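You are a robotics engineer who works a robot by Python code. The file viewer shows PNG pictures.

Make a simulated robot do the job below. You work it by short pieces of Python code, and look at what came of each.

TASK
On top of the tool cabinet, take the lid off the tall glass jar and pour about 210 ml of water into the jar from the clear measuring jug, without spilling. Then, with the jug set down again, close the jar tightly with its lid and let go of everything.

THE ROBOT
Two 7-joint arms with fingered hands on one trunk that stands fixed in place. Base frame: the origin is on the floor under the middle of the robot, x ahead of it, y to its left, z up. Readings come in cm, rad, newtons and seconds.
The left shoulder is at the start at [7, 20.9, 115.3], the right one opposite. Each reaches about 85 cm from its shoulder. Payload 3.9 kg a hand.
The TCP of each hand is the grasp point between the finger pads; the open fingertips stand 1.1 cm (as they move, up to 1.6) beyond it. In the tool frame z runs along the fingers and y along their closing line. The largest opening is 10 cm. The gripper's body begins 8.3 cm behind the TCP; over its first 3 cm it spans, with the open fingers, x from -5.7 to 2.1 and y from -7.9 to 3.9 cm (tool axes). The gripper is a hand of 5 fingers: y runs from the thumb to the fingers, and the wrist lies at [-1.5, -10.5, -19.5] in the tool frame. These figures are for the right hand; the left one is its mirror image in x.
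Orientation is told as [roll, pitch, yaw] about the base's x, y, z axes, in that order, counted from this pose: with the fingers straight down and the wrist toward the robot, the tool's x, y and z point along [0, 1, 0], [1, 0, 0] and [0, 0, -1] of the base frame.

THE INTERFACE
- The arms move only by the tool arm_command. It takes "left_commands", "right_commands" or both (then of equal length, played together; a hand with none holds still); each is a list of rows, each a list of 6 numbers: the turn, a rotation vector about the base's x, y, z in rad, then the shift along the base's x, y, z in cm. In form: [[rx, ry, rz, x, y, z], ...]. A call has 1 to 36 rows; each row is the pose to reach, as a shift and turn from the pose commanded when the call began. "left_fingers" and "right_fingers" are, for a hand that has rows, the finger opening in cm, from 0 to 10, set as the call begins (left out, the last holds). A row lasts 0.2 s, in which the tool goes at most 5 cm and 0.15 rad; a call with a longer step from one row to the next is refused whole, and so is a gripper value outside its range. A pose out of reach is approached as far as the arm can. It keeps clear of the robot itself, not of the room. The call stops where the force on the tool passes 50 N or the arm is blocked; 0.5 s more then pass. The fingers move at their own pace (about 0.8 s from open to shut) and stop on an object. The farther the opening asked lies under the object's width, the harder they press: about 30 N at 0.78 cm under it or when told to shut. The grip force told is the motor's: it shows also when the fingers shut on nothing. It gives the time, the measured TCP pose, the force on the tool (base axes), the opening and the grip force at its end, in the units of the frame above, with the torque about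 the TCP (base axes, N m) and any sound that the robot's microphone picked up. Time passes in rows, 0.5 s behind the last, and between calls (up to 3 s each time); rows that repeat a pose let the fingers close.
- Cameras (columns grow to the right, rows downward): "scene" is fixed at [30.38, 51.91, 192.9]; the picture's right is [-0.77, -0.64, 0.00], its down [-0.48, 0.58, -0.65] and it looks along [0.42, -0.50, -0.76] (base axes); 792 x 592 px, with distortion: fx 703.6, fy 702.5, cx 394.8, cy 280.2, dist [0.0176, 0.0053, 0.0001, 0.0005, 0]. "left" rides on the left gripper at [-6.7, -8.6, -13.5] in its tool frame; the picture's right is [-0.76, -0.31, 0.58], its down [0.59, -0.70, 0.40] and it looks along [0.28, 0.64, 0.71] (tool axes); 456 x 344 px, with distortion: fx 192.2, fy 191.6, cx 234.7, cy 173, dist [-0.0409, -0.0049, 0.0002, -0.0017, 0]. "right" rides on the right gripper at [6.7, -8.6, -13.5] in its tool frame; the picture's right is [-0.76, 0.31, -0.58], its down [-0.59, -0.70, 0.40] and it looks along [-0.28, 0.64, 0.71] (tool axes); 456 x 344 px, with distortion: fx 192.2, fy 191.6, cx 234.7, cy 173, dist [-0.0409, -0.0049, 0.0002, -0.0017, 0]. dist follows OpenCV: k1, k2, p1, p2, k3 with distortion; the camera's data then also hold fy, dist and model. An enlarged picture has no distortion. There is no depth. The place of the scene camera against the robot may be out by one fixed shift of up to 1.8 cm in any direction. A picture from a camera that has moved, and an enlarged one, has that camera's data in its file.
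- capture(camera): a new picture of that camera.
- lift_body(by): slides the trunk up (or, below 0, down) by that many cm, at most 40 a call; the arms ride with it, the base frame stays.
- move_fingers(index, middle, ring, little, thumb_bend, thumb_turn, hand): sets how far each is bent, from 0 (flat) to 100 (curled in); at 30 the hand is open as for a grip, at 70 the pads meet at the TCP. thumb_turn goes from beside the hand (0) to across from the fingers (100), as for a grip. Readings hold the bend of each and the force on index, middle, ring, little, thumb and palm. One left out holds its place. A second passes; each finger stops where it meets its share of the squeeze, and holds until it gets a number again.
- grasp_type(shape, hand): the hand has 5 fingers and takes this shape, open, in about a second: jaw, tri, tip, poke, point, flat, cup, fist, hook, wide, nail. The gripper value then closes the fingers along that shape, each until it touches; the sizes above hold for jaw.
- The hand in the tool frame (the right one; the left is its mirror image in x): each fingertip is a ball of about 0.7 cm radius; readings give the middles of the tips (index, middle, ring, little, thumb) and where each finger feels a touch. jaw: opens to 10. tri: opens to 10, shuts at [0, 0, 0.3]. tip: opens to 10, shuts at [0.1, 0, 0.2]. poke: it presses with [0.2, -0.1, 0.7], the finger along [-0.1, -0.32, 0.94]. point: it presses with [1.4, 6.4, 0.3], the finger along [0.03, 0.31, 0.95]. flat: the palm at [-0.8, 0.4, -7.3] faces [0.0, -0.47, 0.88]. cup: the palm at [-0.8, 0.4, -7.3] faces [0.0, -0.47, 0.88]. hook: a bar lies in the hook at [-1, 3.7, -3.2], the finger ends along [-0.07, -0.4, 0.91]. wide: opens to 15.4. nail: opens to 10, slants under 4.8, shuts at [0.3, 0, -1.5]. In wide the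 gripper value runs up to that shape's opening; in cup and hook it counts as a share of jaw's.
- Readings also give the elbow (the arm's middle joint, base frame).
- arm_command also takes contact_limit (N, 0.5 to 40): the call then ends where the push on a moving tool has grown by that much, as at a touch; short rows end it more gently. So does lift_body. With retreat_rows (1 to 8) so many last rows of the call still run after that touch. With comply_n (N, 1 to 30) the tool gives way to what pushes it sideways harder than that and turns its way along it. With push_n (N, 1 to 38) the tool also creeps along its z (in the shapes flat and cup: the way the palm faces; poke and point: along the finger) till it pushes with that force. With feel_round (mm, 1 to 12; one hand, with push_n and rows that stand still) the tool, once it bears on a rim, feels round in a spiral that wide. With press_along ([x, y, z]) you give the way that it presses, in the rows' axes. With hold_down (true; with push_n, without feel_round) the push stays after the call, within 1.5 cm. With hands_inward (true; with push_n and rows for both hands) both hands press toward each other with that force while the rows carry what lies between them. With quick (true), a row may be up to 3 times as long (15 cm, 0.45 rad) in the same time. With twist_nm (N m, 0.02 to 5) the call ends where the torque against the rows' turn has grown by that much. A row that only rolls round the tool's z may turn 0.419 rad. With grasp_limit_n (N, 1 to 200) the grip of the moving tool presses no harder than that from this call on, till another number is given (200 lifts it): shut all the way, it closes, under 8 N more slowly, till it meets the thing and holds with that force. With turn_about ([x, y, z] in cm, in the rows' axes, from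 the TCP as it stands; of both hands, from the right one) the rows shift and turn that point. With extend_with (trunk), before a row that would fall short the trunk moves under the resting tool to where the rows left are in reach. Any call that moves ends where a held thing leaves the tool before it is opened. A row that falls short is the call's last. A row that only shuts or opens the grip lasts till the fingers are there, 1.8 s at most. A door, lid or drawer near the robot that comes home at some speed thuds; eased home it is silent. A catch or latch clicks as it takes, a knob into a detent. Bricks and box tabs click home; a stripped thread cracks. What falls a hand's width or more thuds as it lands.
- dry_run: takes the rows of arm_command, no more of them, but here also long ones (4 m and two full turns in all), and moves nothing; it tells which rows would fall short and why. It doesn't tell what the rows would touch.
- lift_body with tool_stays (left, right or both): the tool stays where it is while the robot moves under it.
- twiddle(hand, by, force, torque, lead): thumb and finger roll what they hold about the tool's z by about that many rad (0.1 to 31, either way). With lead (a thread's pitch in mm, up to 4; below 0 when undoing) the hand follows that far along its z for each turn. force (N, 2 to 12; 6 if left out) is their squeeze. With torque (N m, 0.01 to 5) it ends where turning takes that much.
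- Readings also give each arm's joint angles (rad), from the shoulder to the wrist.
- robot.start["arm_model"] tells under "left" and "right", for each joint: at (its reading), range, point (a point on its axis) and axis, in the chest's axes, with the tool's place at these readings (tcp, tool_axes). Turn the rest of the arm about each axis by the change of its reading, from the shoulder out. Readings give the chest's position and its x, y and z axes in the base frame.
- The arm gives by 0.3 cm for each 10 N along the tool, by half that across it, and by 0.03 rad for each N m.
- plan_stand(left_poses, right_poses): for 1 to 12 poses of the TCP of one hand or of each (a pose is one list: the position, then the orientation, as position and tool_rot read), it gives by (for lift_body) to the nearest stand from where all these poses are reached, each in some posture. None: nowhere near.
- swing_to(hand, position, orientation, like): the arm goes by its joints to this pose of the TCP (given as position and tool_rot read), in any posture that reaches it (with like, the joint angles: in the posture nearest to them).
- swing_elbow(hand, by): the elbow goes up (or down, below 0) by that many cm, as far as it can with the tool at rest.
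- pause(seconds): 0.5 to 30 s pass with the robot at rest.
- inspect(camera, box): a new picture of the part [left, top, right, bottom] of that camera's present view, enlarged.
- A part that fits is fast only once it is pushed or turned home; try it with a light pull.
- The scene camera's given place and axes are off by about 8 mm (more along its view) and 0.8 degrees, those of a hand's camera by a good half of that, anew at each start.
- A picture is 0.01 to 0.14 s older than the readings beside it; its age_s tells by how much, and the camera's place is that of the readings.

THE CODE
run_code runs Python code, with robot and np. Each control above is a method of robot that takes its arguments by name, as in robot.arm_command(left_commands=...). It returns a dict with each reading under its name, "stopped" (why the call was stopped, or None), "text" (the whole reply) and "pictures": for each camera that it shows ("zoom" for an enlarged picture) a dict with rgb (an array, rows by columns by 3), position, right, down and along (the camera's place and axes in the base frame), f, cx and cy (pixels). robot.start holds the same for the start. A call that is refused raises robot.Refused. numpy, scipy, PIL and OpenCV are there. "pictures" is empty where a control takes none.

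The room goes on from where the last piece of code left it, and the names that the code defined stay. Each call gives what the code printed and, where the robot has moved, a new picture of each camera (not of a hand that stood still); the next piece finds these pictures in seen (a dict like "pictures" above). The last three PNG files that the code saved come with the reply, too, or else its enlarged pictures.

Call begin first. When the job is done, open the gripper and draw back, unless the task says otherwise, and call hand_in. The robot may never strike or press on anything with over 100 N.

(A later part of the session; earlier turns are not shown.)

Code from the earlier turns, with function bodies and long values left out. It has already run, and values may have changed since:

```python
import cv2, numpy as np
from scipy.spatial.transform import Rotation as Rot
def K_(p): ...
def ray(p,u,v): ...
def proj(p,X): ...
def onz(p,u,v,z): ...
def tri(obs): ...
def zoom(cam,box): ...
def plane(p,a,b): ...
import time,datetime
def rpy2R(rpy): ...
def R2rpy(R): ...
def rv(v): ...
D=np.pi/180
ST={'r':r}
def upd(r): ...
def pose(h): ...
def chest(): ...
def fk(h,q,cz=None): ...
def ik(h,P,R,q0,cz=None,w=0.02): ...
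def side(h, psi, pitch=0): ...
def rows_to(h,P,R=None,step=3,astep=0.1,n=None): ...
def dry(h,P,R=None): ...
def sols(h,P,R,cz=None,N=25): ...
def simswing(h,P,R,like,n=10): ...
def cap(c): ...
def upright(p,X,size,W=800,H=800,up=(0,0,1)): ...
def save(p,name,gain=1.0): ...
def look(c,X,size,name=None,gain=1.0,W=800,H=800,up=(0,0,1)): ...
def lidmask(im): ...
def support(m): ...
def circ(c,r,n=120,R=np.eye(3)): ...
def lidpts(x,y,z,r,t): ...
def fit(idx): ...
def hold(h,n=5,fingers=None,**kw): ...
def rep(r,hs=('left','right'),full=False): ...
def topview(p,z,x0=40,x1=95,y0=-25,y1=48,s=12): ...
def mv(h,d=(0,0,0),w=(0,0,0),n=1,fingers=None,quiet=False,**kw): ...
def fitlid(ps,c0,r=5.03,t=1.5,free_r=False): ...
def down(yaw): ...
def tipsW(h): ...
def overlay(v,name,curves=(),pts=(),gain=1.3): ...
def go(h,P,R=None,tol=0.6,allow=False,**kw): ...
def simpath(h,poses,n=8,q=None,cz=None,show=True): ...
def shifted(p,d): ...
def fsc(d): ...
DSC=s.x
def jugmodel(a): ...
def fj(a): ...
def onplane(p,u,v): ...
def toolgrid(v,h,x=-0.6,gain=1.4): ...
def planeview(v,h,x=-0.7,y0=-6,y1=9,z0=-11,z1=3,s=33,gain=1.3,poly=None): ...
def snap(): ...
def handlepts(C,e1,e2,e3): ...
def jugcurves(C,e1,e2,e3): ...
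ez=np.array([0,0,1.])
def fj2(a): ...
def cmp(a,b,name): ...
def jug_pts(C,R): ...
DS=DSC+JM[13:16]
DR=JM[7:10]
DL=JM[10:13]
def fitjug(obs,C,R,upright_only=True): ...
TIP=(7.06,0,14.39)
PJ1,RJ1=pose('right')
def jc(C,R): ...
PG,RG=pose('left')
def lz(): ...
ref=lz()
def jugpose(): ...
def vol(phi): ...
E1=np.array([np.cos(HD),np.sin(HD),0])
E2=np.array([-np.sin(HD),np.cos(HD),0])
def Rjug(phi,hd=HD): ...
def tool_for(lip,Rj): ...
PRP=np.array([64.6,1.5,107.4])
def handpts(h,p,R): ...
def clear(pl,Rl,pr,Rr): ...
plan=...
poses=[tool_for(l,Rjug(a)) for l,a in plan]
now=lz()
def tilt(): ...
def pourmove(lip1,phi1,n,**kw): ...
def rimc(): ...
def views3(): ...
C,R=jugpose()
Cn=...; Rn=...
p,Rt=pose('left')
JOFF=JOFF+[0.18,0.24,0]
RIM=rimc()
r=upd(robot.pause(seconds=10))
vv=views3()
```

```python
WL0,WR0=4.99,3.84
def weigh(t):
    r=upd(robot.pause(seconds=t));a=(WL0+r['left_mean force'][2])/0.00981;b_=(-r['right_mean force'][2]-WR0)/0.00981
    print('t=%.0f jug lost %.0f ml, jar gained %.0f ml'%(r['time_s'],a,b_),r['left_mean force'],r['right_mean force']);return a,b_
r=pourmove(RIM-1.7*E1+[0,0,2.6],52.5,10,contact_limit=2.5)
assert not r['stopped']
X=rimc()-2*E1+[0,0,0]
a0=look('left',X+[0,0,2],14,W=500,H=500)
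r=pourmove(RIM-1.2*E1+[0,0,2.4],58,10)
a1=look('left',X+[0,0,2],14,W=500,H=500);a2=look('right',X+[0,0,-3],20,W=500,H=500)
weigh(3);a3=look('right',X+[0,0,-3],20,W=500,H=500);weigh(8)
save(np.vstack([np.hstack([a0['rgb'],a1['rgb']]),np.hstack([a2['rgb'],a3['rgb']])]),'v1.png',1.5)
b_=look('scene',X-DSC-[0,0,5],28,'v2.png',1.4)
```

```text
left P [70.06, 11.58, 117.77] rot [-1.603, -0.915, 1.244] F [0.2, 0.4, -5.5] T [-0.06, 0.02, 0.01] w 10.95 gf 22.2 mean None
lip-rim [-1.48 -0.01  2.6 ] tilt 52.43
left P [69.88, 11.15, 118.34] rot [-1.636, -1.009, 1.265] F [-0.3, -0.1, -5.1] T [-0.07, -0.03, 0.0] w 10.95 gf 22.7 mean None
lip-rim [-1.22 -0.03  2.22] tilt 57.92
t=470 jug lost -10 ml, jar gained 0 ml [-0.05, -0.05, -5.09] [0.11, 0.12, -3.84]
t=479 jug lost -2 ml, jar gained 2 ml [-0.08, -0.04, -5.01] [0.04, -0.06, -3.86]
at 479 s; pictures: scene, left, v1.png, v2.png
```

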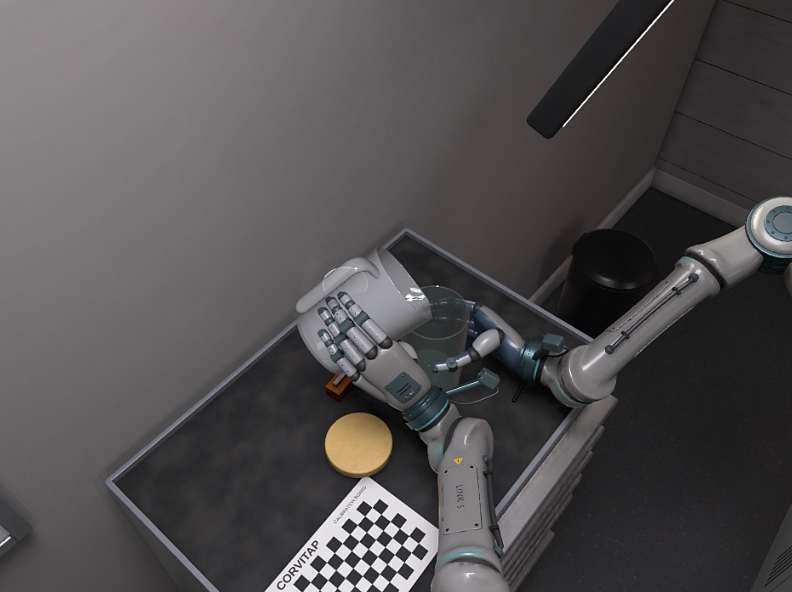

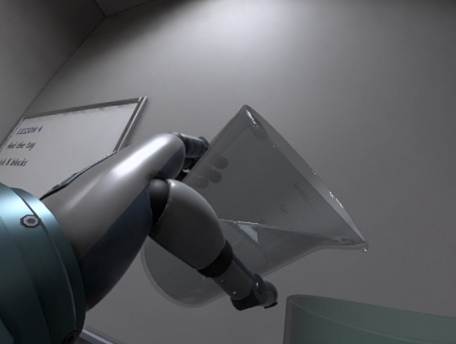

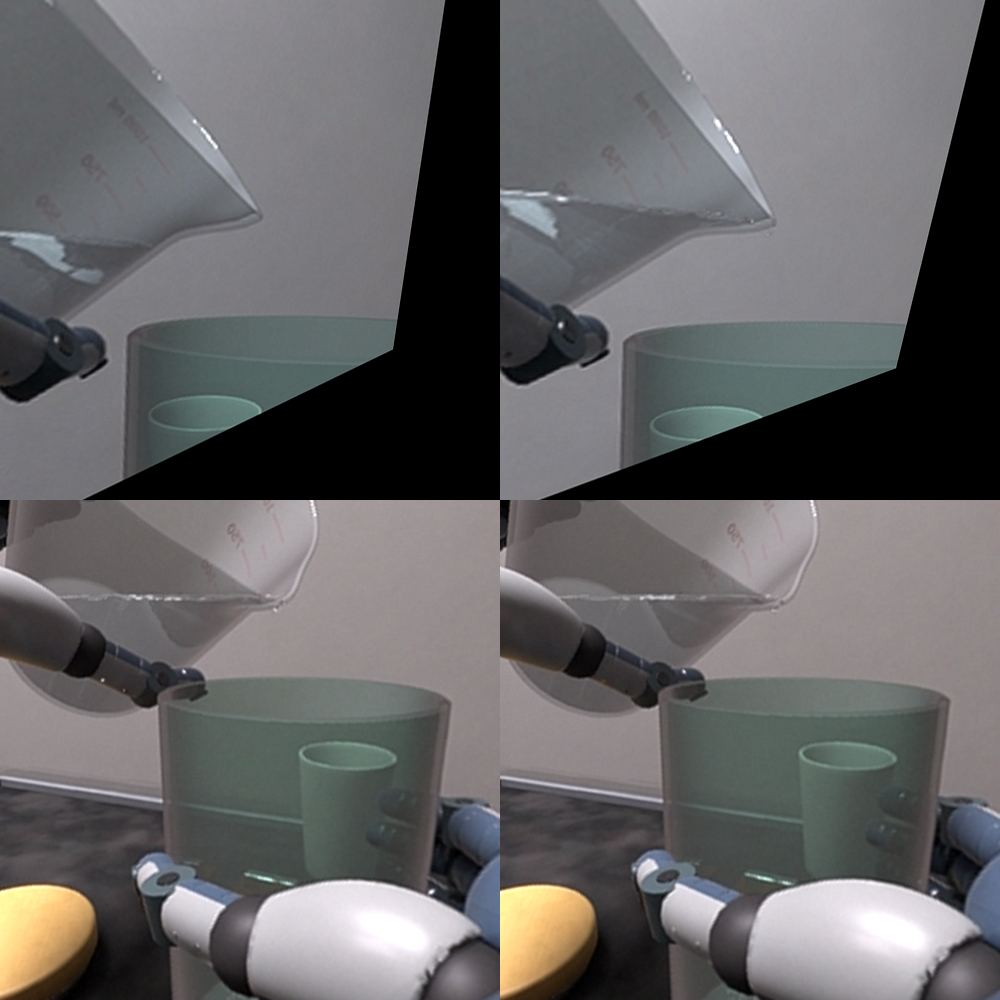

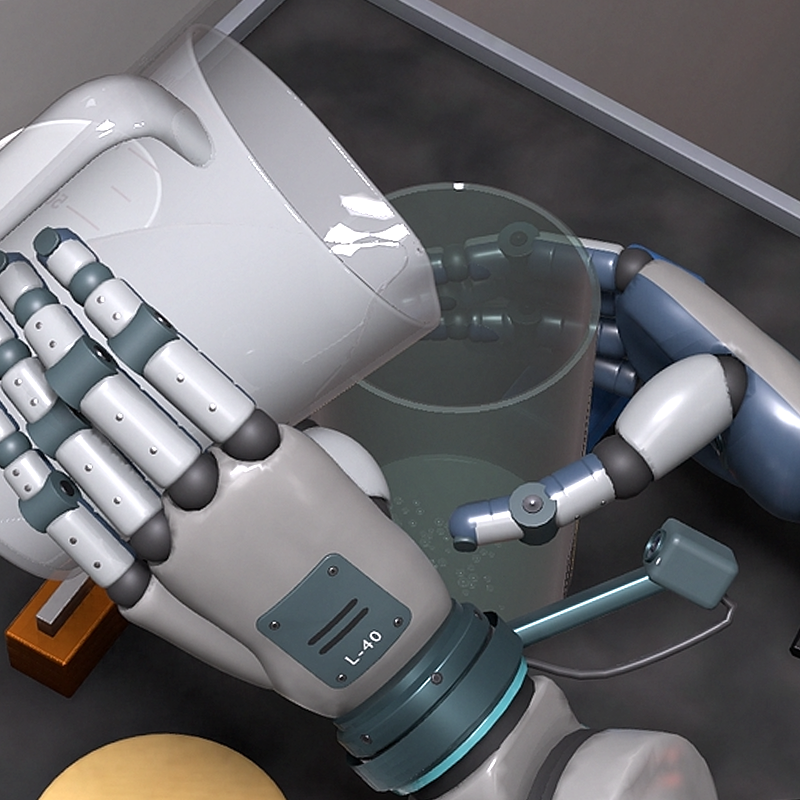

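```python
def shot():
    a1=look('left',X+[0,0,1],14,W=500,H=500);a2=look('right',X+[0,0,-3],20,W=500,H=500);return np.hstack([a1['rgb'],a2['rgb']])
r=pourmove(RIM-1.0*E1+[0,0,2.2],63,12)
s1=shot();weigh(2);s2=shot();weigh(3);weigh(8)
save(np.vstack([s1,s2]),'v1.png',1.5)
b_=look('scene',X-DSC-[0,0,5],28,'v2.png',1.4)
```

```text
left P [69.76, 10.67, 119.39] rot [-1.679, -1.098, 1.302] F [0.0, 0.1, -4.6] T [-0.05, 0.03, -0.02] w 10.98 gf 21.9 mean None
lip-rim [-1.05  0.11  2.38] tilt 63.16
t=486 jug lost 66 ml, jar gained 55 ml [-0.14, 0.17, -4.34] [0.14, 0.0, -4.38]
t=490 jug lost 90 ml, jar gained 105 ml [0.04, -0.11, -4.11] [0.04, 0.0, -4.87]
t=498 jug lost 100 ml, jar gained 99 ml [0.05, -0.02, -4.01] [0.03, 0.03, -4.81]
at 500 s; pictures: scene, left, v1.png, v2.png
```

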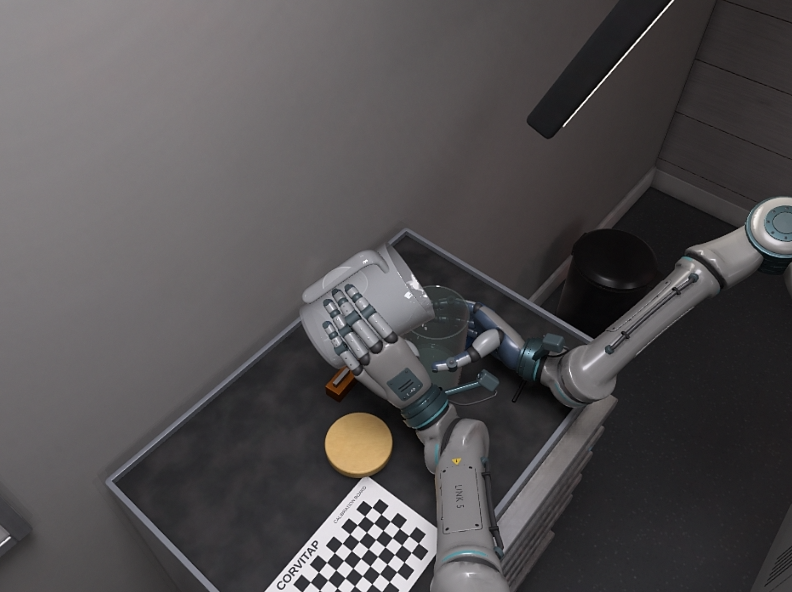

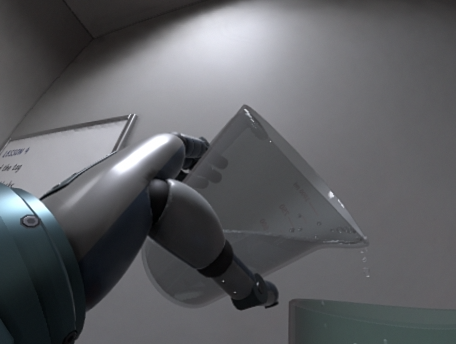

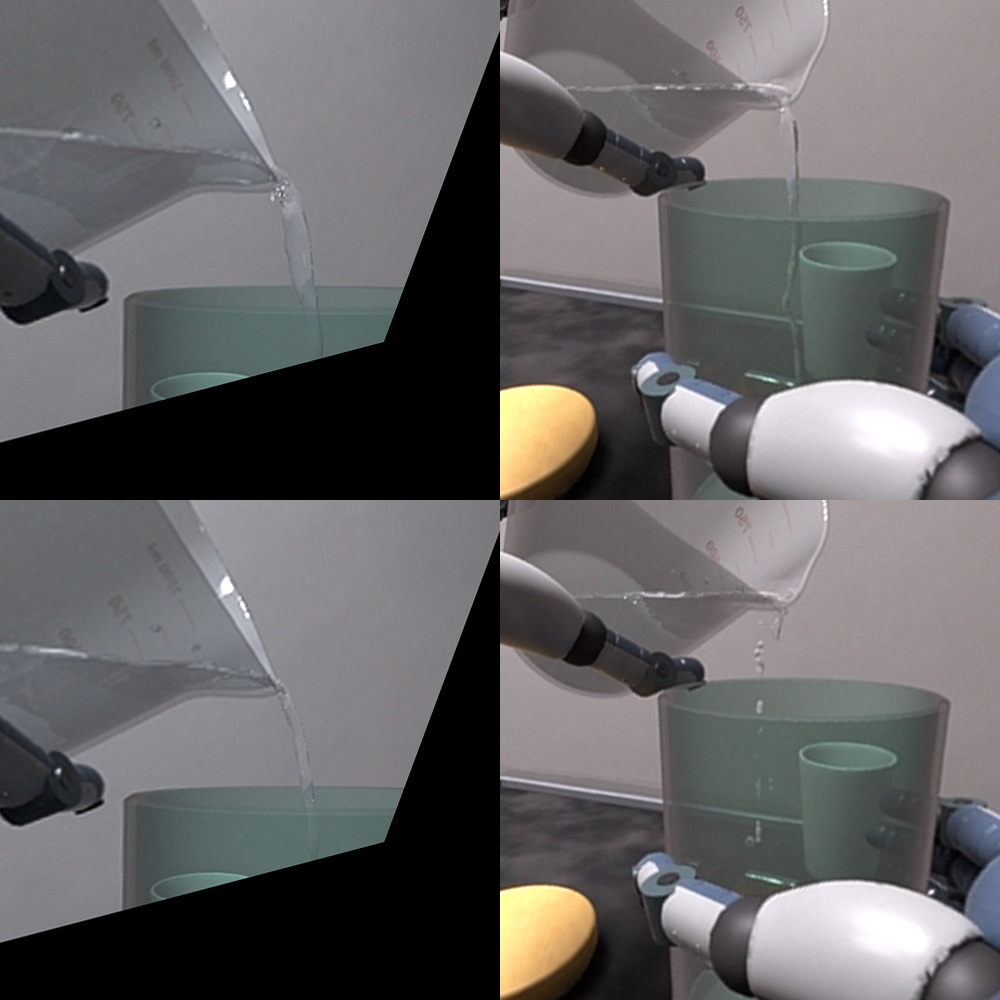

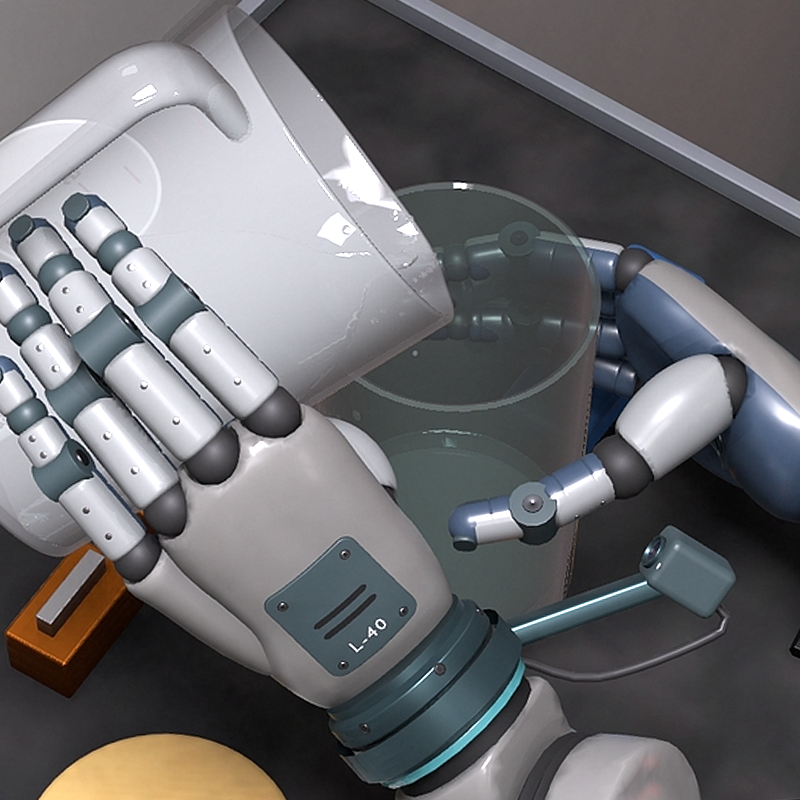

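```python
r=pourmove(RIM-0.6*E1+[0,0,2.3],67.5,10)
s1=shot();weigh(4);s2=shot();weigh(4);weigh(10)
save(np.vstack([s1,s2]),'v1.png',1.5)
```

```text
left P [69.33, 10.05, 120.06] rot [-1.732, -1.17, 1.351] F [0.8, 0.1, -4.3] T [-0.01, 0.0, -0.02] w 10.95 gf 22.0 mean None
lip-rim [-0.59  0.05  2.36] tilt 67.48
t=512 jug lost 162 ml, jar gained 151 ml [0.09, 0.05, -3.4] [0.08, 0.01, -5.32]
t=517 jug lost 172 ml, jar gained 171 ml [-0.05, 0.04, -3.3] [-0.02, 0.16, -5.52]
t=527 jug lost 176 ml, jar gained 172 ml [-0.07, 0.0, -3.26] [0.02, 0.06, -5.53]
at 527 s; pictures: scene, left, v1.png
```

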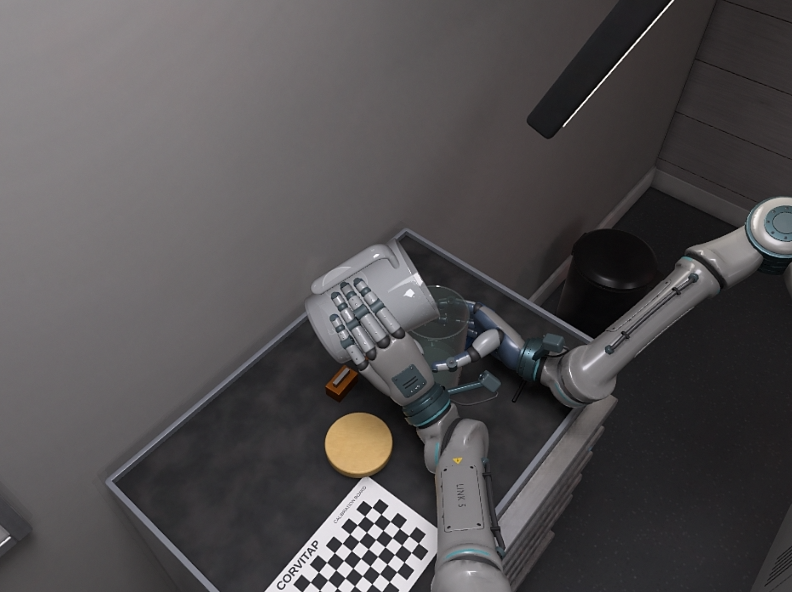

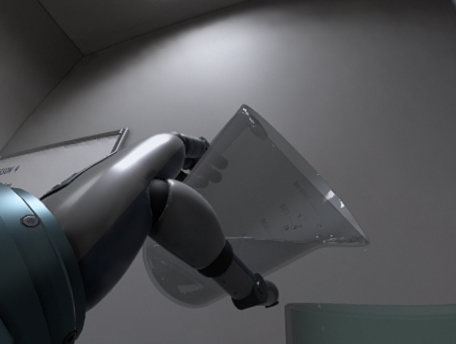

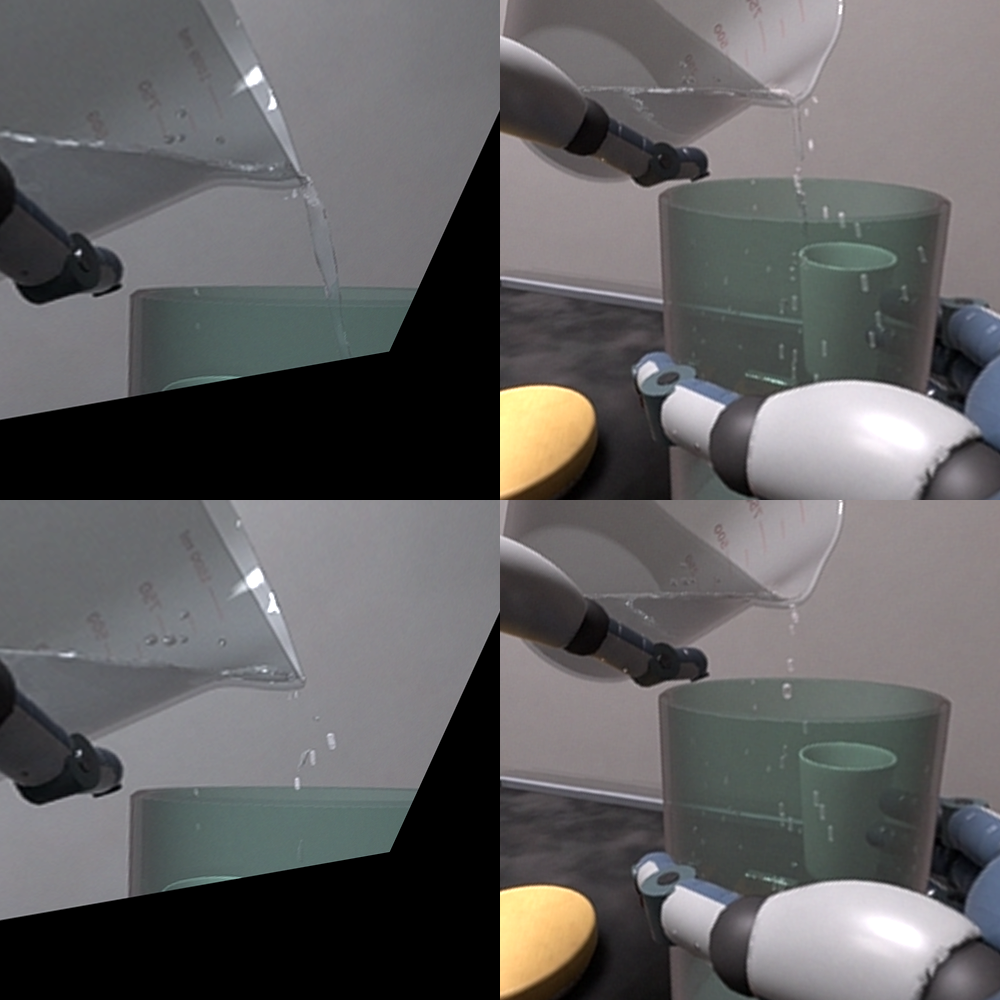

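```python
def nudge(deg,n=8,dz=0):
    lip,phi,R=tilt();p=pose('left')[0]
    r=upd(robot.arm_command(left_commands=[[float(x) for x in np.r_[E2*deg*D,0,0,dz]*(i+1)/n] for i in range(n)],turn_about=[float(x) for x in lip-p]))
    lip,phi,R=tilt();print(r['stopped'],'lip-rim',(lip-rimc())@np.stack([E1,E2,ez],1),'tilt',round(phi,2))
weigh(15)
nudge(2.1,dz=-0.2);s1=shot();weigh(6);weigh(25)
save(s1,'v1.png',1.5)
```

```text
t=542 jug lost 176 ml, jar gained 183 ml [0.0, -0.06, -3.26] [-0.03, 0.0, -5.64]
None lip-rim [-0.55 -0.1   2.19] tilt 69.73
t=553 jug lost 195 ml, jar gained 197 ml [0.01, 0.02, -3.08] [0.03, 0.03, -5.77]
Traceback (most recent call last):
  File "code59", line 6, in <module>
    nudge(2.1,dz=-0.2);s1=shot();weigh(6);weigh(25)
                                          ~~~~~^^^^
  File "code56", line 3, in weigh
    r=upd(robot.pause(seconds=t));a=(WL0+r['left_mean force'][2])/0.00981;b_=(-r['right_mean force'][2]-WR0)/0.00981
          ~~~~~~~~~~~^^^^^^^^^^^
Refused: the controller broke the call off; the robot may have moved
at 571 s; pictures: scene, 427_zoom.png, 429_zoom.png
```

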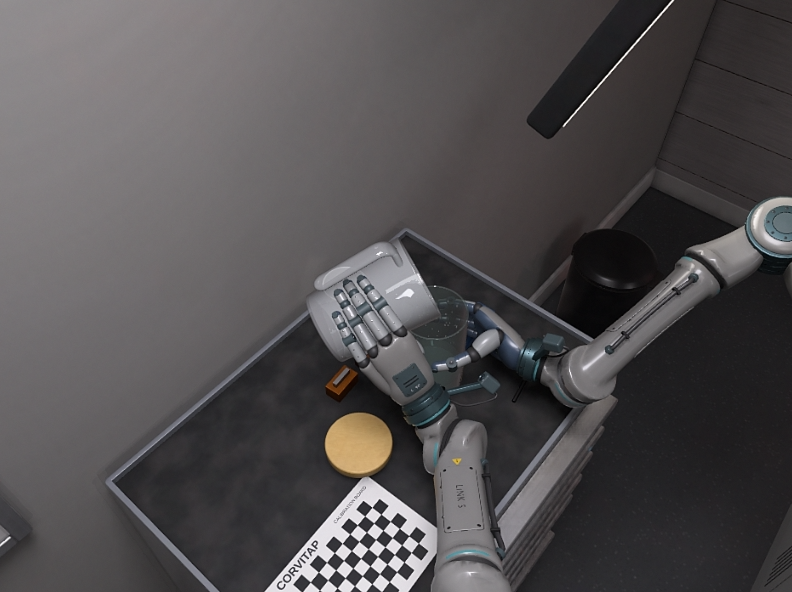

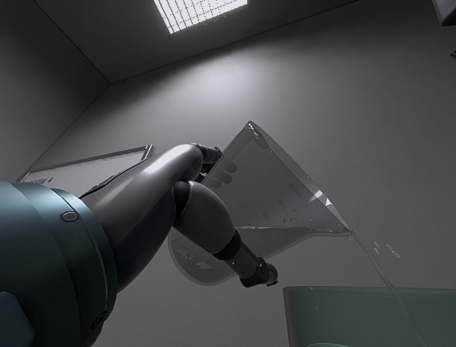

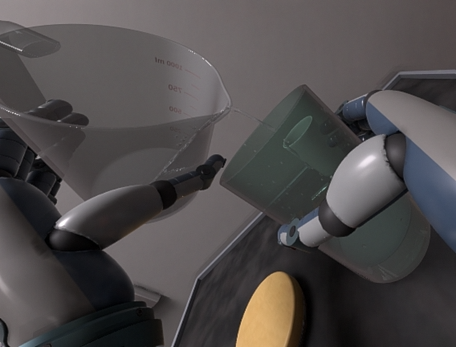

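```python
t0=time.time();weigh(2);rep(ST['r'],full=True);lip,phi,R=tilt();print((lip-rimc())@np.stack([E1,E2,ez],1),phi,time.time()-t0)
ws=[weigh(5) for i in range(3)]; print(np.mean(ws,0), time.time()-t0)
save(shot(),'v1.png',1.5)
```

```text
t=573 jug lost 201 ml, jar gained 195 ml [-0.06, 0.24, -3.02] [-0.07, -0.21, -5.75]
left P [69.13, 9.91, 120.27] rot [-1.742, -1.21, 1.359] F [-0.1, -1.1, -3.2] T [-0.03, 0.01, 0.0] w 10.88 gf 22.0 mean [-0.06, 0.24, -3.02]
   q [1.99, 0.661, 0.859, 1.756, -1.162, 1.63, -0.747] elb [30.08, 36.76, 123.5] bend [29.0, 30.0, 29.0, 30.0, 5.0, 98.0] ff [7.7, 8.6, 9.7, 0.1, 27.1, 0.0] 
   tips [[-0.75, 5.98, -0.39], [1.17, 5.72, 0.45], [2.67, 5.92, 0.02], [4.35, 5.56, -2.17], [-0.1, -6.76, -0.02]] ['left_touch: [[-0.83, 5.08, -2.16], [0.98, 5.12, 0.19], [2.68, 4.86, -1.61], -, [-0.2, -6.29, -0.44]]']
right P [64.6, 1.39, 107.46] rot [1.473, -0.002, -0.722] F [-0.4, -0.9, -5.5] T [0.04, 0.02, 0.01] w 10.21 gf 30.1 mean [-0.07, -0.21, -5.75]
   q [1.89, 0.579, 1.012, 1.95, -0.386, 1.276, 0.047] elb [31.59, -34.35, 121.86] bend [32.0, 32.0, 31.0, 31.0, 30.0, 99.0] ff [8.4, 14.4, 2.9, 0.1, 24.6, 0.0] 
   tips [[0.56, 5.66, -0.2], [-1.27, 5.3, 0.34], [-2.9, 5.69, -0.04], [-4.34, 5.39, -2.27], [-0.19, -5.15, 0.36]] ['right_touch: [[0.49, 5.12, -1.0], [-1.2, 4.93, 0.1], [-2.92, 5.01, -0.78], -, [-0.15, -4.81, 0.39]]']
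[-0.55 -0.1   2.21] 69.73100218406665 19.17601776123047
t=578 jug lost 201 ml, jar gained 201 ml [-0.1, -0.09, -3.02] [0.1, -0.08, -5.81]
t=583 jug lost 200 ml, jar gained 201 ml [0.13, -0.1, -3.03] [0.14, -0.05, -5.81]
t=588 jug lost 214 ml, jar gained 210 ml [0.1, 0.0, -2.89] [-0.05, -0.01, -5.9]
[204.89 203.87] 292.1248354911804
at 590 s; pictures: scene, v1.png
```

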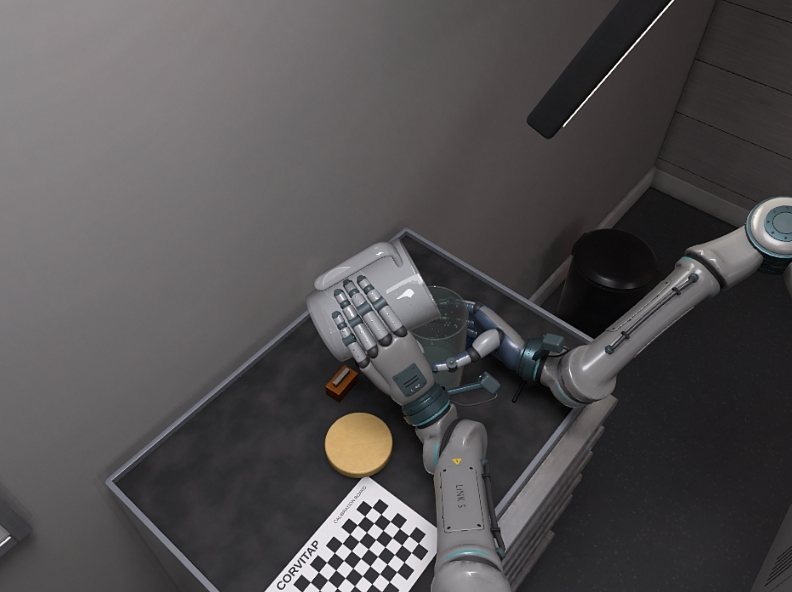

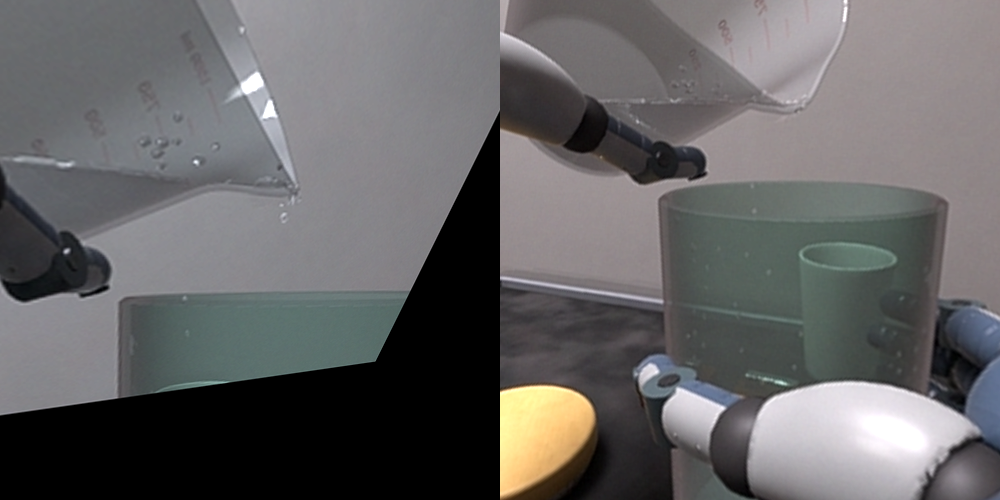

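```python
t0=time.time()
nudge(0.5,n=2);weigh(3);weigh(4)
r=pourmove(RIM-1.0*E1+[0,0,2.7],61,10);print(time.time()-t0)
weigh(5);print(time.time()-t0)
```

```text
None lip-rim [-0.69 -0.19  2.09] tilt 70.12
t=594 jug lost 207 ml, jar gained 219 ml [-0.19, 0.05, -2.96] [-0.06, -0.05, -5.99]
t=598 jug lost 216 ml, jar gained 218 ml [-0.04, 0.02, -2.87] [-0.03, 0.17, -5.98]
left P [69.76, 10.69, 119.39] rot [-1.65, -1.062, 1.283] F [-0.3, -0.8, -2.7] T [-0.04, 0.02, 0.0] w 10.95 gf 22.4 mean None
lip-rim [-0.94  0.13  2.77] tilt 60.97
95.99111342430115
t=606 jug lost 209 ml, jar gained 202 ml [0.12, 0.07, -2.94] [-0.16, 0.04, -5.82]
137.88816022872925
at 606 s; pictures: scene, left
```

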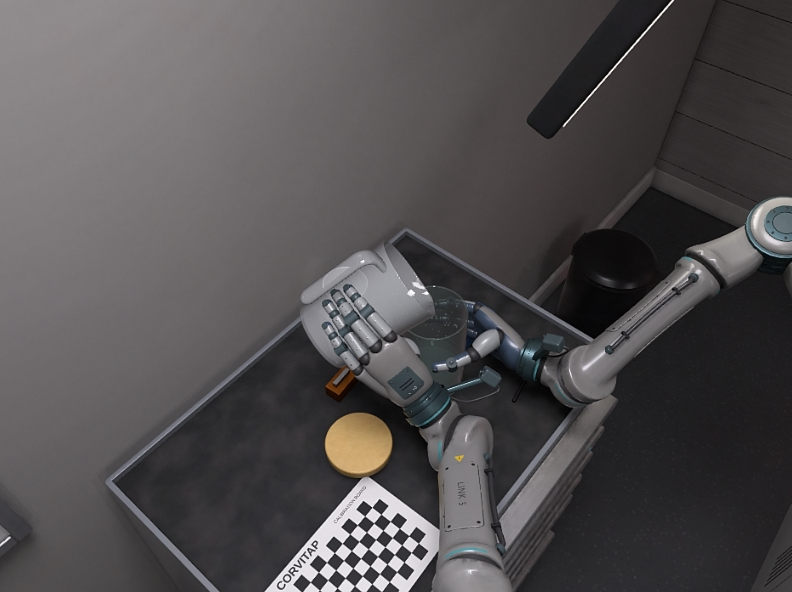

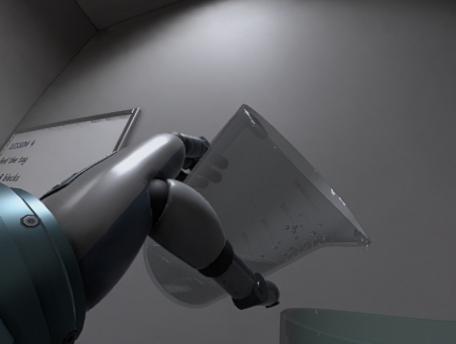

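```python
t0=time.time()
r=pourmove(RIM-2.0*E1+[0,0,3.4],48,12)
ws=[weigh(6) for i in range(3)];print(np.mean(ws,0),time.time()-t0)
save(shot(),'v1.png',1.5)
```

```text
left P [70.47, 12.0, 117.67] rot [-1.581, -0.838, 1.217] F [0.1, -0.2, -2.7] T [-0.03, 0.05, 0.0] w 10.94 gf 22.2 mean None
lip-rim [-1.95  0.02  3.34] tilt 47.94
t=615 jug lost 215 ml, jar gained 205 ml [0.05, -0.12, -2.88] [-0.08, 0.07, -5.85]
t=621 jug lost 211 ml, jar gained 209 ml [0.03, -0.04, -2.92] [0.09, 0.1, -5.89]
t=627 jug lost 212 ml, jar gained 221 ml [0.05, 0.04, -2.91] [0.15, -0.03, -6.01]
[212.71 211.69] 148.0928921699524
at 627 s; pictures: scene, left, v1.png
```

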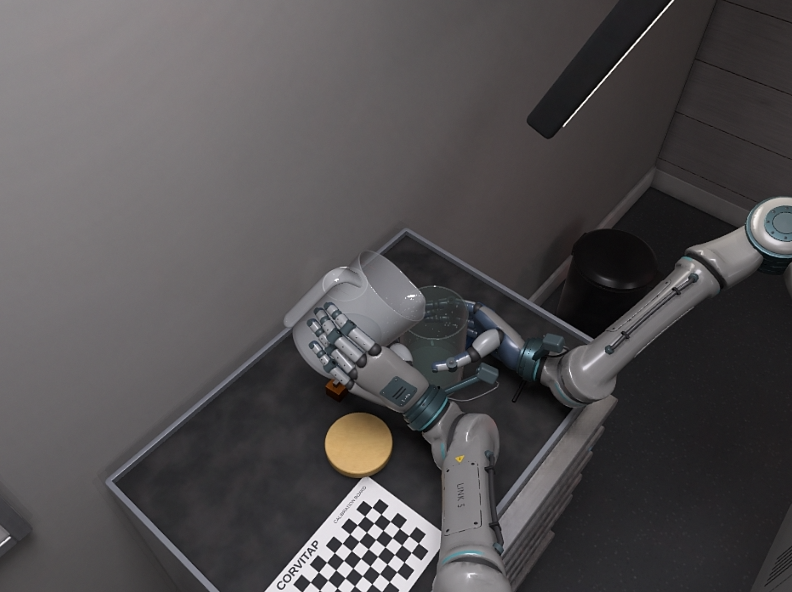

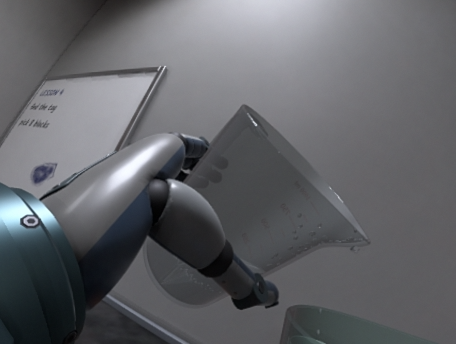

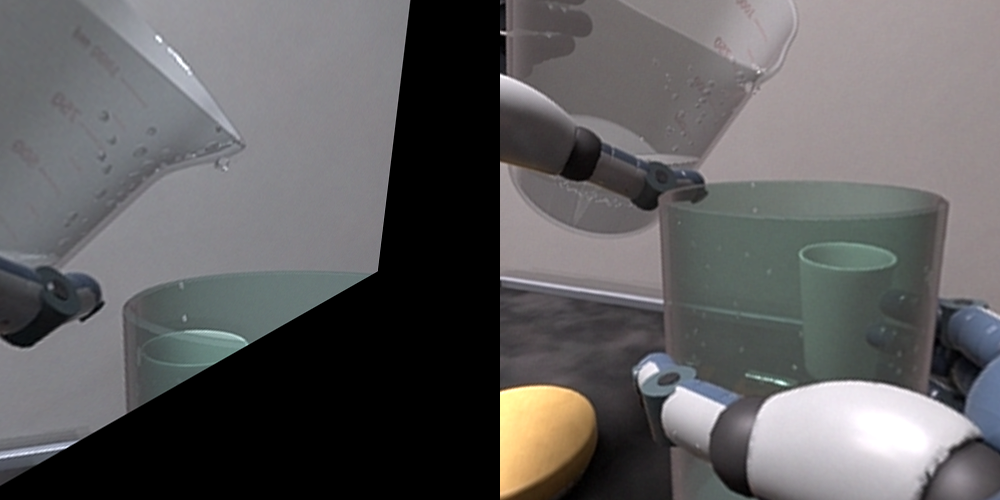

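```python
t0=time.time()
r=go('left',poses[2][0]+[0,0,0.7],poses[2][1],n=8)
r=go('left',*poses[1],n=10)
r=go('left',*poses[0],n=14);print(time.time()-t0)
r=mv('right',[0,0,-1.5],n=12,contact_limit=5)
r=upd(robot.pause(seconds=1));rep(r,('right',),True);print(time.time()-t0)
```

```text
left P [71.79, 13.15, 116.95] rot [-1.491, -0.692, 1.085] F [0.3, -0.2, -3.3] T [-0.07, 0.03, 0.0] w 10.87 gf 21.3 mean None
left P [72.83, 15.4, 114.66] rot [-1.482, -0.431, 1.088] F [0.5, -1.1, -3.1] T [-0.05, -0.01, 0.0] w 10.87 gf 22.2 mean None
left P [73.48, 16.14, 111.33] rot [-1.472, 0.012, 1.082] F [0.9, 0.3, -2.2] T [0.03, -0.04, 0.0] w 10.87 gf 22.0 mean None
53.34071397781372
STOPPED stopped in row 10 (right hand): the force on the tool changed by as much as was asked; the commanded pose now lies on the row's line, as far along as the tool got
right P [64.48, 1.59, 106.55] rot [1.474, -0.006, -0.722] F [-0.6, 0.3, -0.9] T [-0.08, -0.11, -0.01] w 10.22 gf 30.0 mean None
  >> stopped in row 10 (right hand): the force on the tool changed by as much as was asked; the commanded pose now lies on the row's line, as far along as the tool got
right P [64.49, 1.59, 106.55] rot [1.475, -0.005, -0.726] F [-0.5, -0.1, -1.7] T [-0.05, -0.09, 0.01] w 10.22 gf 30.3 mean [-0.56, -0.1, -1.5]
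   q [1.874, 0.571, 1.002, 1.941, -0.415, 1.288, 0.059] elb [32.2, -34.26, 121.62] bend [32.0, 32.0, 31.0, 31.0, 30.0, 99.0] ff [8.2, 13.6, 3.9, 0.0, 25.1, 0.0] 
   tips [[0.54, 5.62, -0.24], [-1.2, 5.52, 0.42], [-2.84, 5.62, -0.11], [-4.34, 5.39, -2.27], [-0.03, -5.2, 0.42]] ['right_touch: [[0.63, 5.17, -1.12], [-1.16, 4.97, 0.06], [-2.89, 5.05, -0.7], -, [-0.14, -4.85, 0.37]]']
83.05763125419617
at 638 s; pictures: scene, right, left
```

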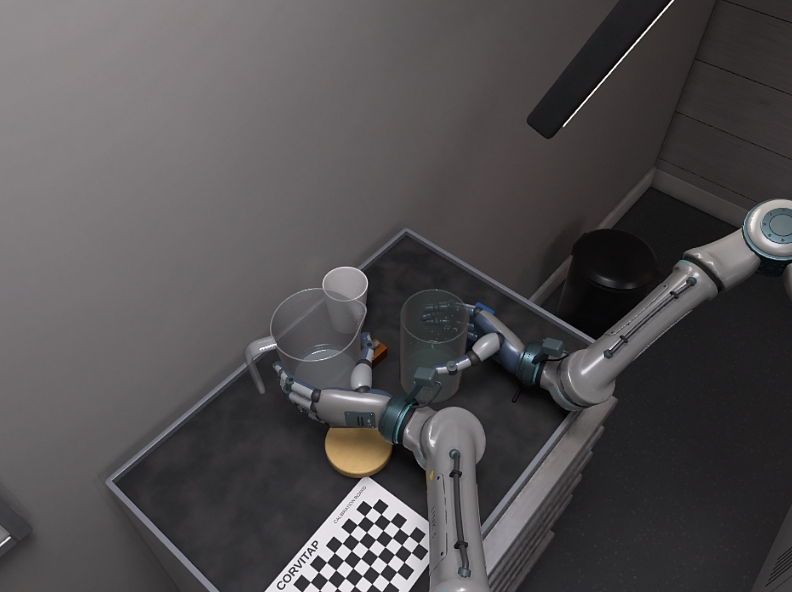

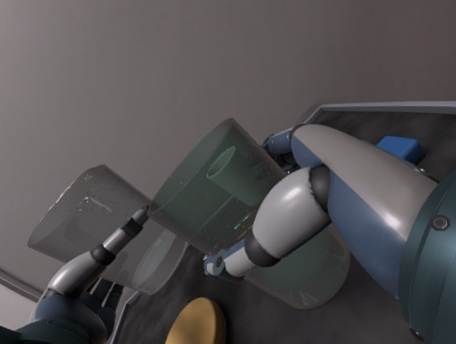

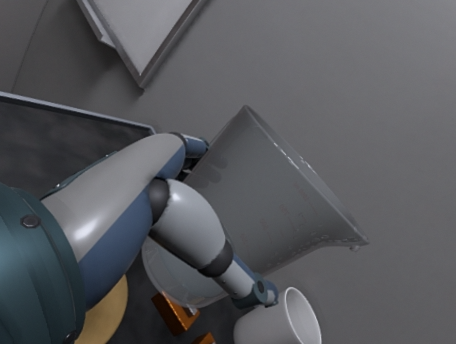

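```python
t0=time.time()
RD=rv([0,0,12*D])@RG;PD=np.array([78.3,35.2,PG[2]])
q=simpath('left',[(np.array([76,30,111.]),rv([0,0,-10*D])@RG),(PD+[0,0,4],RD),(PD,RD)],n=2)
dry('left',PD+[0,0,4],RD)
r=go('left',[76,30,111.],rv([0,0,-10*D])@RG,step=0.9,astep=0.04)
r=go('left',PD+[0,0,4],RD,step=0.6,astep=0.03);rep(r,('left',),True)
p,R=pose('left');wr=p+R@[1.5,-10.5,-19.5];print(wr,time.time()-t0)
a=look('right',wr-[0,0,3],28,'v1.png',1.5)
```

```text
[ 1.86  0.75  1.11  1.66 -0.23  1.5  -0.23] e0.00 elb [ 29.36  38.73 120.64] wr [ 53.5   16.69 111.97]
[ 1.85  0.66  1.07  1.46 -0.2   1.7  -0.31] e0.00 elb [ 30.83  36.64 120.84] wr [ 57.46  17.82 111.87]
[ 1.78  0.52  1.05  1.23 -0.16  1.82 -0.33] e0.00 elb [ 33.06  33.13 119.55] wr [ 61.27  17.1  110.03]
[ 1.67  0.35  1.06  0.88 -0.11  1.86 -0.37] e0.00 elb [ 35.05  28.43 116.82] wr [ 65.67  16.96 108.19]
[ 1.63  0.34  1.06  0.85 -0.12  1.85 -0.34] e0.00 elb [ 35.18  28.06 115.71] wr [ 65.67  16.96 106.19]
[ 1.59  0.32  1.06  0.82 -0.12  1.83 -0.31] e0.00 elb [ 35.28  27.59 114.53] wr [ 65.67  16.96 104.19]
every row is in reach
left fingertips at the last pose, as now bent (base frame): [[75.4, 40.4, 108.0], [76.1, 40.4, 106.2], [75.5, 40.2, 104.6], [73.5, 38.8, 103.2], [81.5, 29.2, 107.4]]
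left P [76.0, 30.05, 111.08] rot [-1.449, -0.002, 1.657] F [0.1, 0.4, -3.0] T [0.0, -0.01, 0.04] w 10.86 gf 21.6 mean None
left P [78.28, 35.1, 107.26] rot [-1.45, 0.002, 2.042] F [-0.4, -0.5, -3.3] T [-0.04, 0.02, -0.02] w 10.86 gf 22.3 mean None
left P [78.28, 35.1, 107.26] rot [-1.45, 0.002, 2.042] F [-0.4, -0.5, -3.3] T [-0.04, 0.02, -0.02] w 10.86 gf 22.3 mean None
   q [1.684, 0.346, 1.045, 0.874, -0.089, 1.859, -0.37] elb [35.16, 28.04, 116.94] bend [29.0, 30.0, 29.0, 30.0, 6.0, 98.0] ff [7.5, 9.4, 9.4, 0.0, 24.4, 0.0] 
   tips [[-0.59, 6.05, -0.41], [1.13, 5.62, 0.43], [2.63, 5.9, -0.03], [4.35, 5.56, -2.17], [0.04, -6.73, -0.12]] ['left_touch: [[-0.86, 5.1, -2.15], [1.01, 5.34, 0.22], [2.68, 4.81, -1.62], -, [-0.11, -6.25, -0.24]]']
[ 65.64  16.88 108.14] 46.12630653381348
at 645 s; pictures: scene, left, v1.png
```

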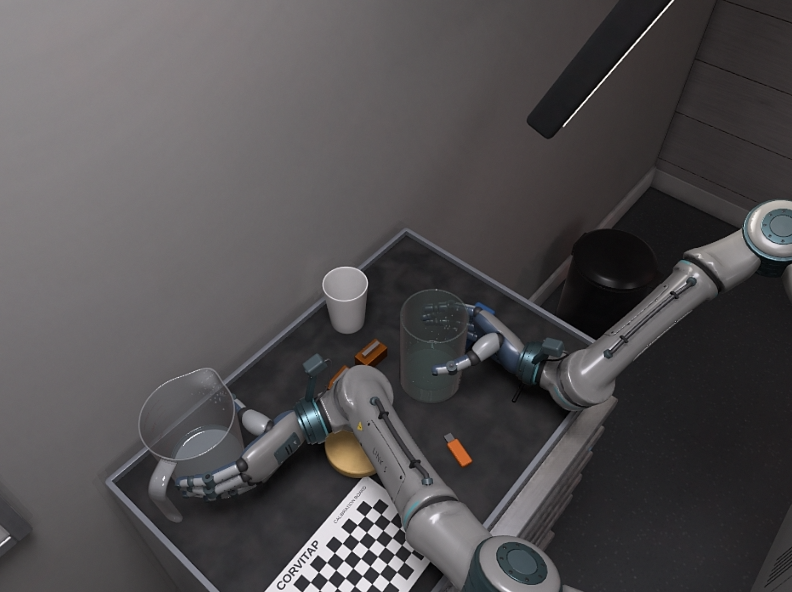

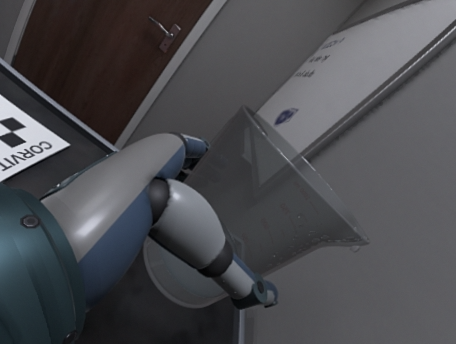

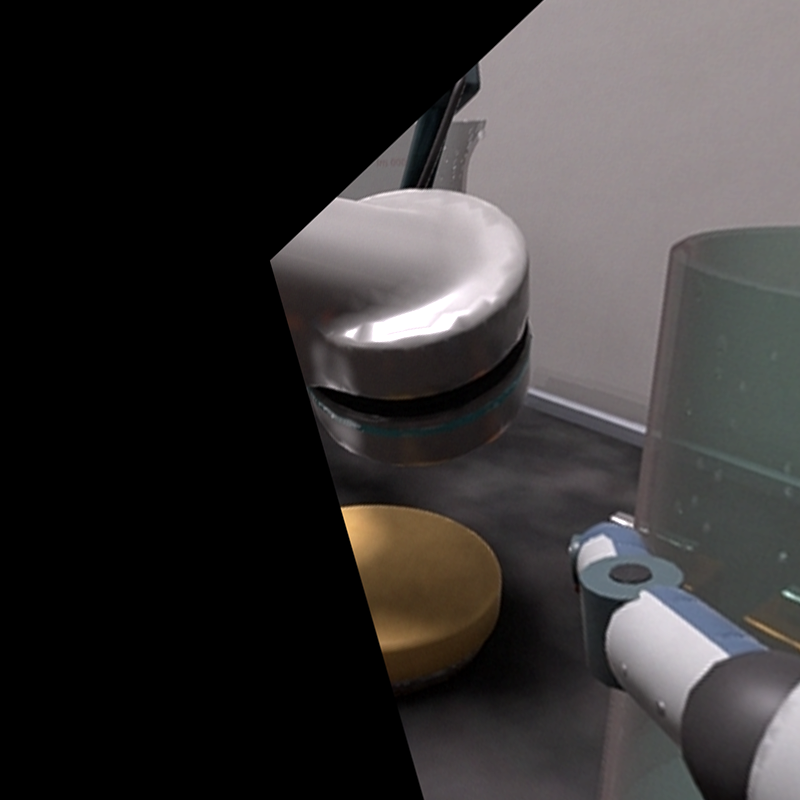

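```python
t0=time.time()
r=go('left',PD+[0,0,0.9],RD,step=0.5,contact_limit=3)
r=mv('left',[0,0,-1.3],n=13,contact_limit=3.5)
r=upd(robot.pause(seconds=1));rep(r,('left',),True)
if r['left_mean force'][2]<-1.5:
    r=mv('left',[0,0,-0.15],n=2);r=upd(robot.pause(seconds=1));rep(r,('left',))
assert r['left_mean force'][2]>-1.5
r=hold('left',5,13.2);rep(r,('left',),True);print(time.time()-t0)
p,R=pose('left');vs=look('scene',p-DSC,26,'v1.png',1.4)
```

```text
left P [78.26, 35.18, 104.19] rot [-1.45, 0.002, 2.042] F [0.0, 0.6, -2.8] T [-0.03, -0.01, 0.0] w 10.86 gf 22.3 mean None
STOPPED stopped in row 13 (left hand): the force on the tool changed by as much as was asked; the commanded pose now lies on the row's line, as far along as the tool got
left P [78.33, 35.19, 103.41] rot [-1.449, 0.0, 2.042] F [-0.3, 0.1, -1.4] T [0.05, 0.07, -0.05] w 10.92 gf 21.9 mean None
  >> stopped in row 13 (left hand): the force on the tool changed by as much as was asked; the commanded pose now lies on the row's line, as far along as the tool got
left P [78.17, 35.21, 103.48] rot [-1.449, 0.002, 2.042] F [-0.3, 0.5, -1.3] T [0.0, 0.06, 0.02] w 10.92 gf 22.1 mean [0.05, -0.25, -1.69]
   q [1.607, 0.318, 1.037, 0.815, -0.089, 1.822, -0.304] elb [35.3, 27.33, 114.73] bend [29.0, 30.0, 28.0, 30.0, 6.0, 97.0] ff [7.0, 9.0, 10.6, 0.0, 25.3, 0.0] 
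   tips [[-0.72, 6.06, -0.35], [1.13, 5.62, 0.43], [2.63, 5.9, -0.03], [4.35, 5.56, -2.17], [-0.14, -6.63, -0.18]] ['left_touch: [[-0.8, 5.11, -2.12], [1.01, 5.22, 0.29], [2.64, 4.71, -1.59], -, [-0.15, -6.26, -0.3]]']
left P [78.4, 35.24, 103.5] rot [-1.45, 0.0, 2.042] F [0.0, -0.5, 1.7] T [0.09, 0.17, 0.05] w 10.92 gf 22.2 mean None
left P [78.38, 35.21, 103.49] rot [-1.454, -0.002, 2.041] F [-0.7, 0.1, 1.3] T [0.09, 0.14, 0.02] w 10.92 gf 21.8 mean [-0.37, -0.04, 1.57]
left P [78.43, 35.16, 103.21] rot [-1.451, 0.001, 2.046] F [-0.4, 0.7, -0.7] T [0.0, 0.02, 0.01] w 13.18 gf 0.1 mean [-0.09, -0.56, -0.13]
   q [1.595, 0.304, 1.04, 0.787, -0.087, 1.812, -0.297] elb [35.26, 27.01, 114.2] bend [20.0, 21.0, 19.0, 9.0, 1.0, 100.0] ff [0.0, 0.0, 0.0, 0.0, 0.0, 0.1] 
   tips [[-0.81, 7.09, -0.96], [1.12, 7.34, -0.57], [2.83, 7.34, -1.01], [4.41, 6.77, -3.28], [0.11, -7.57, -0.6]] []
71.65133786201477
at 655 s; pictures: scene, left, v1.png
```

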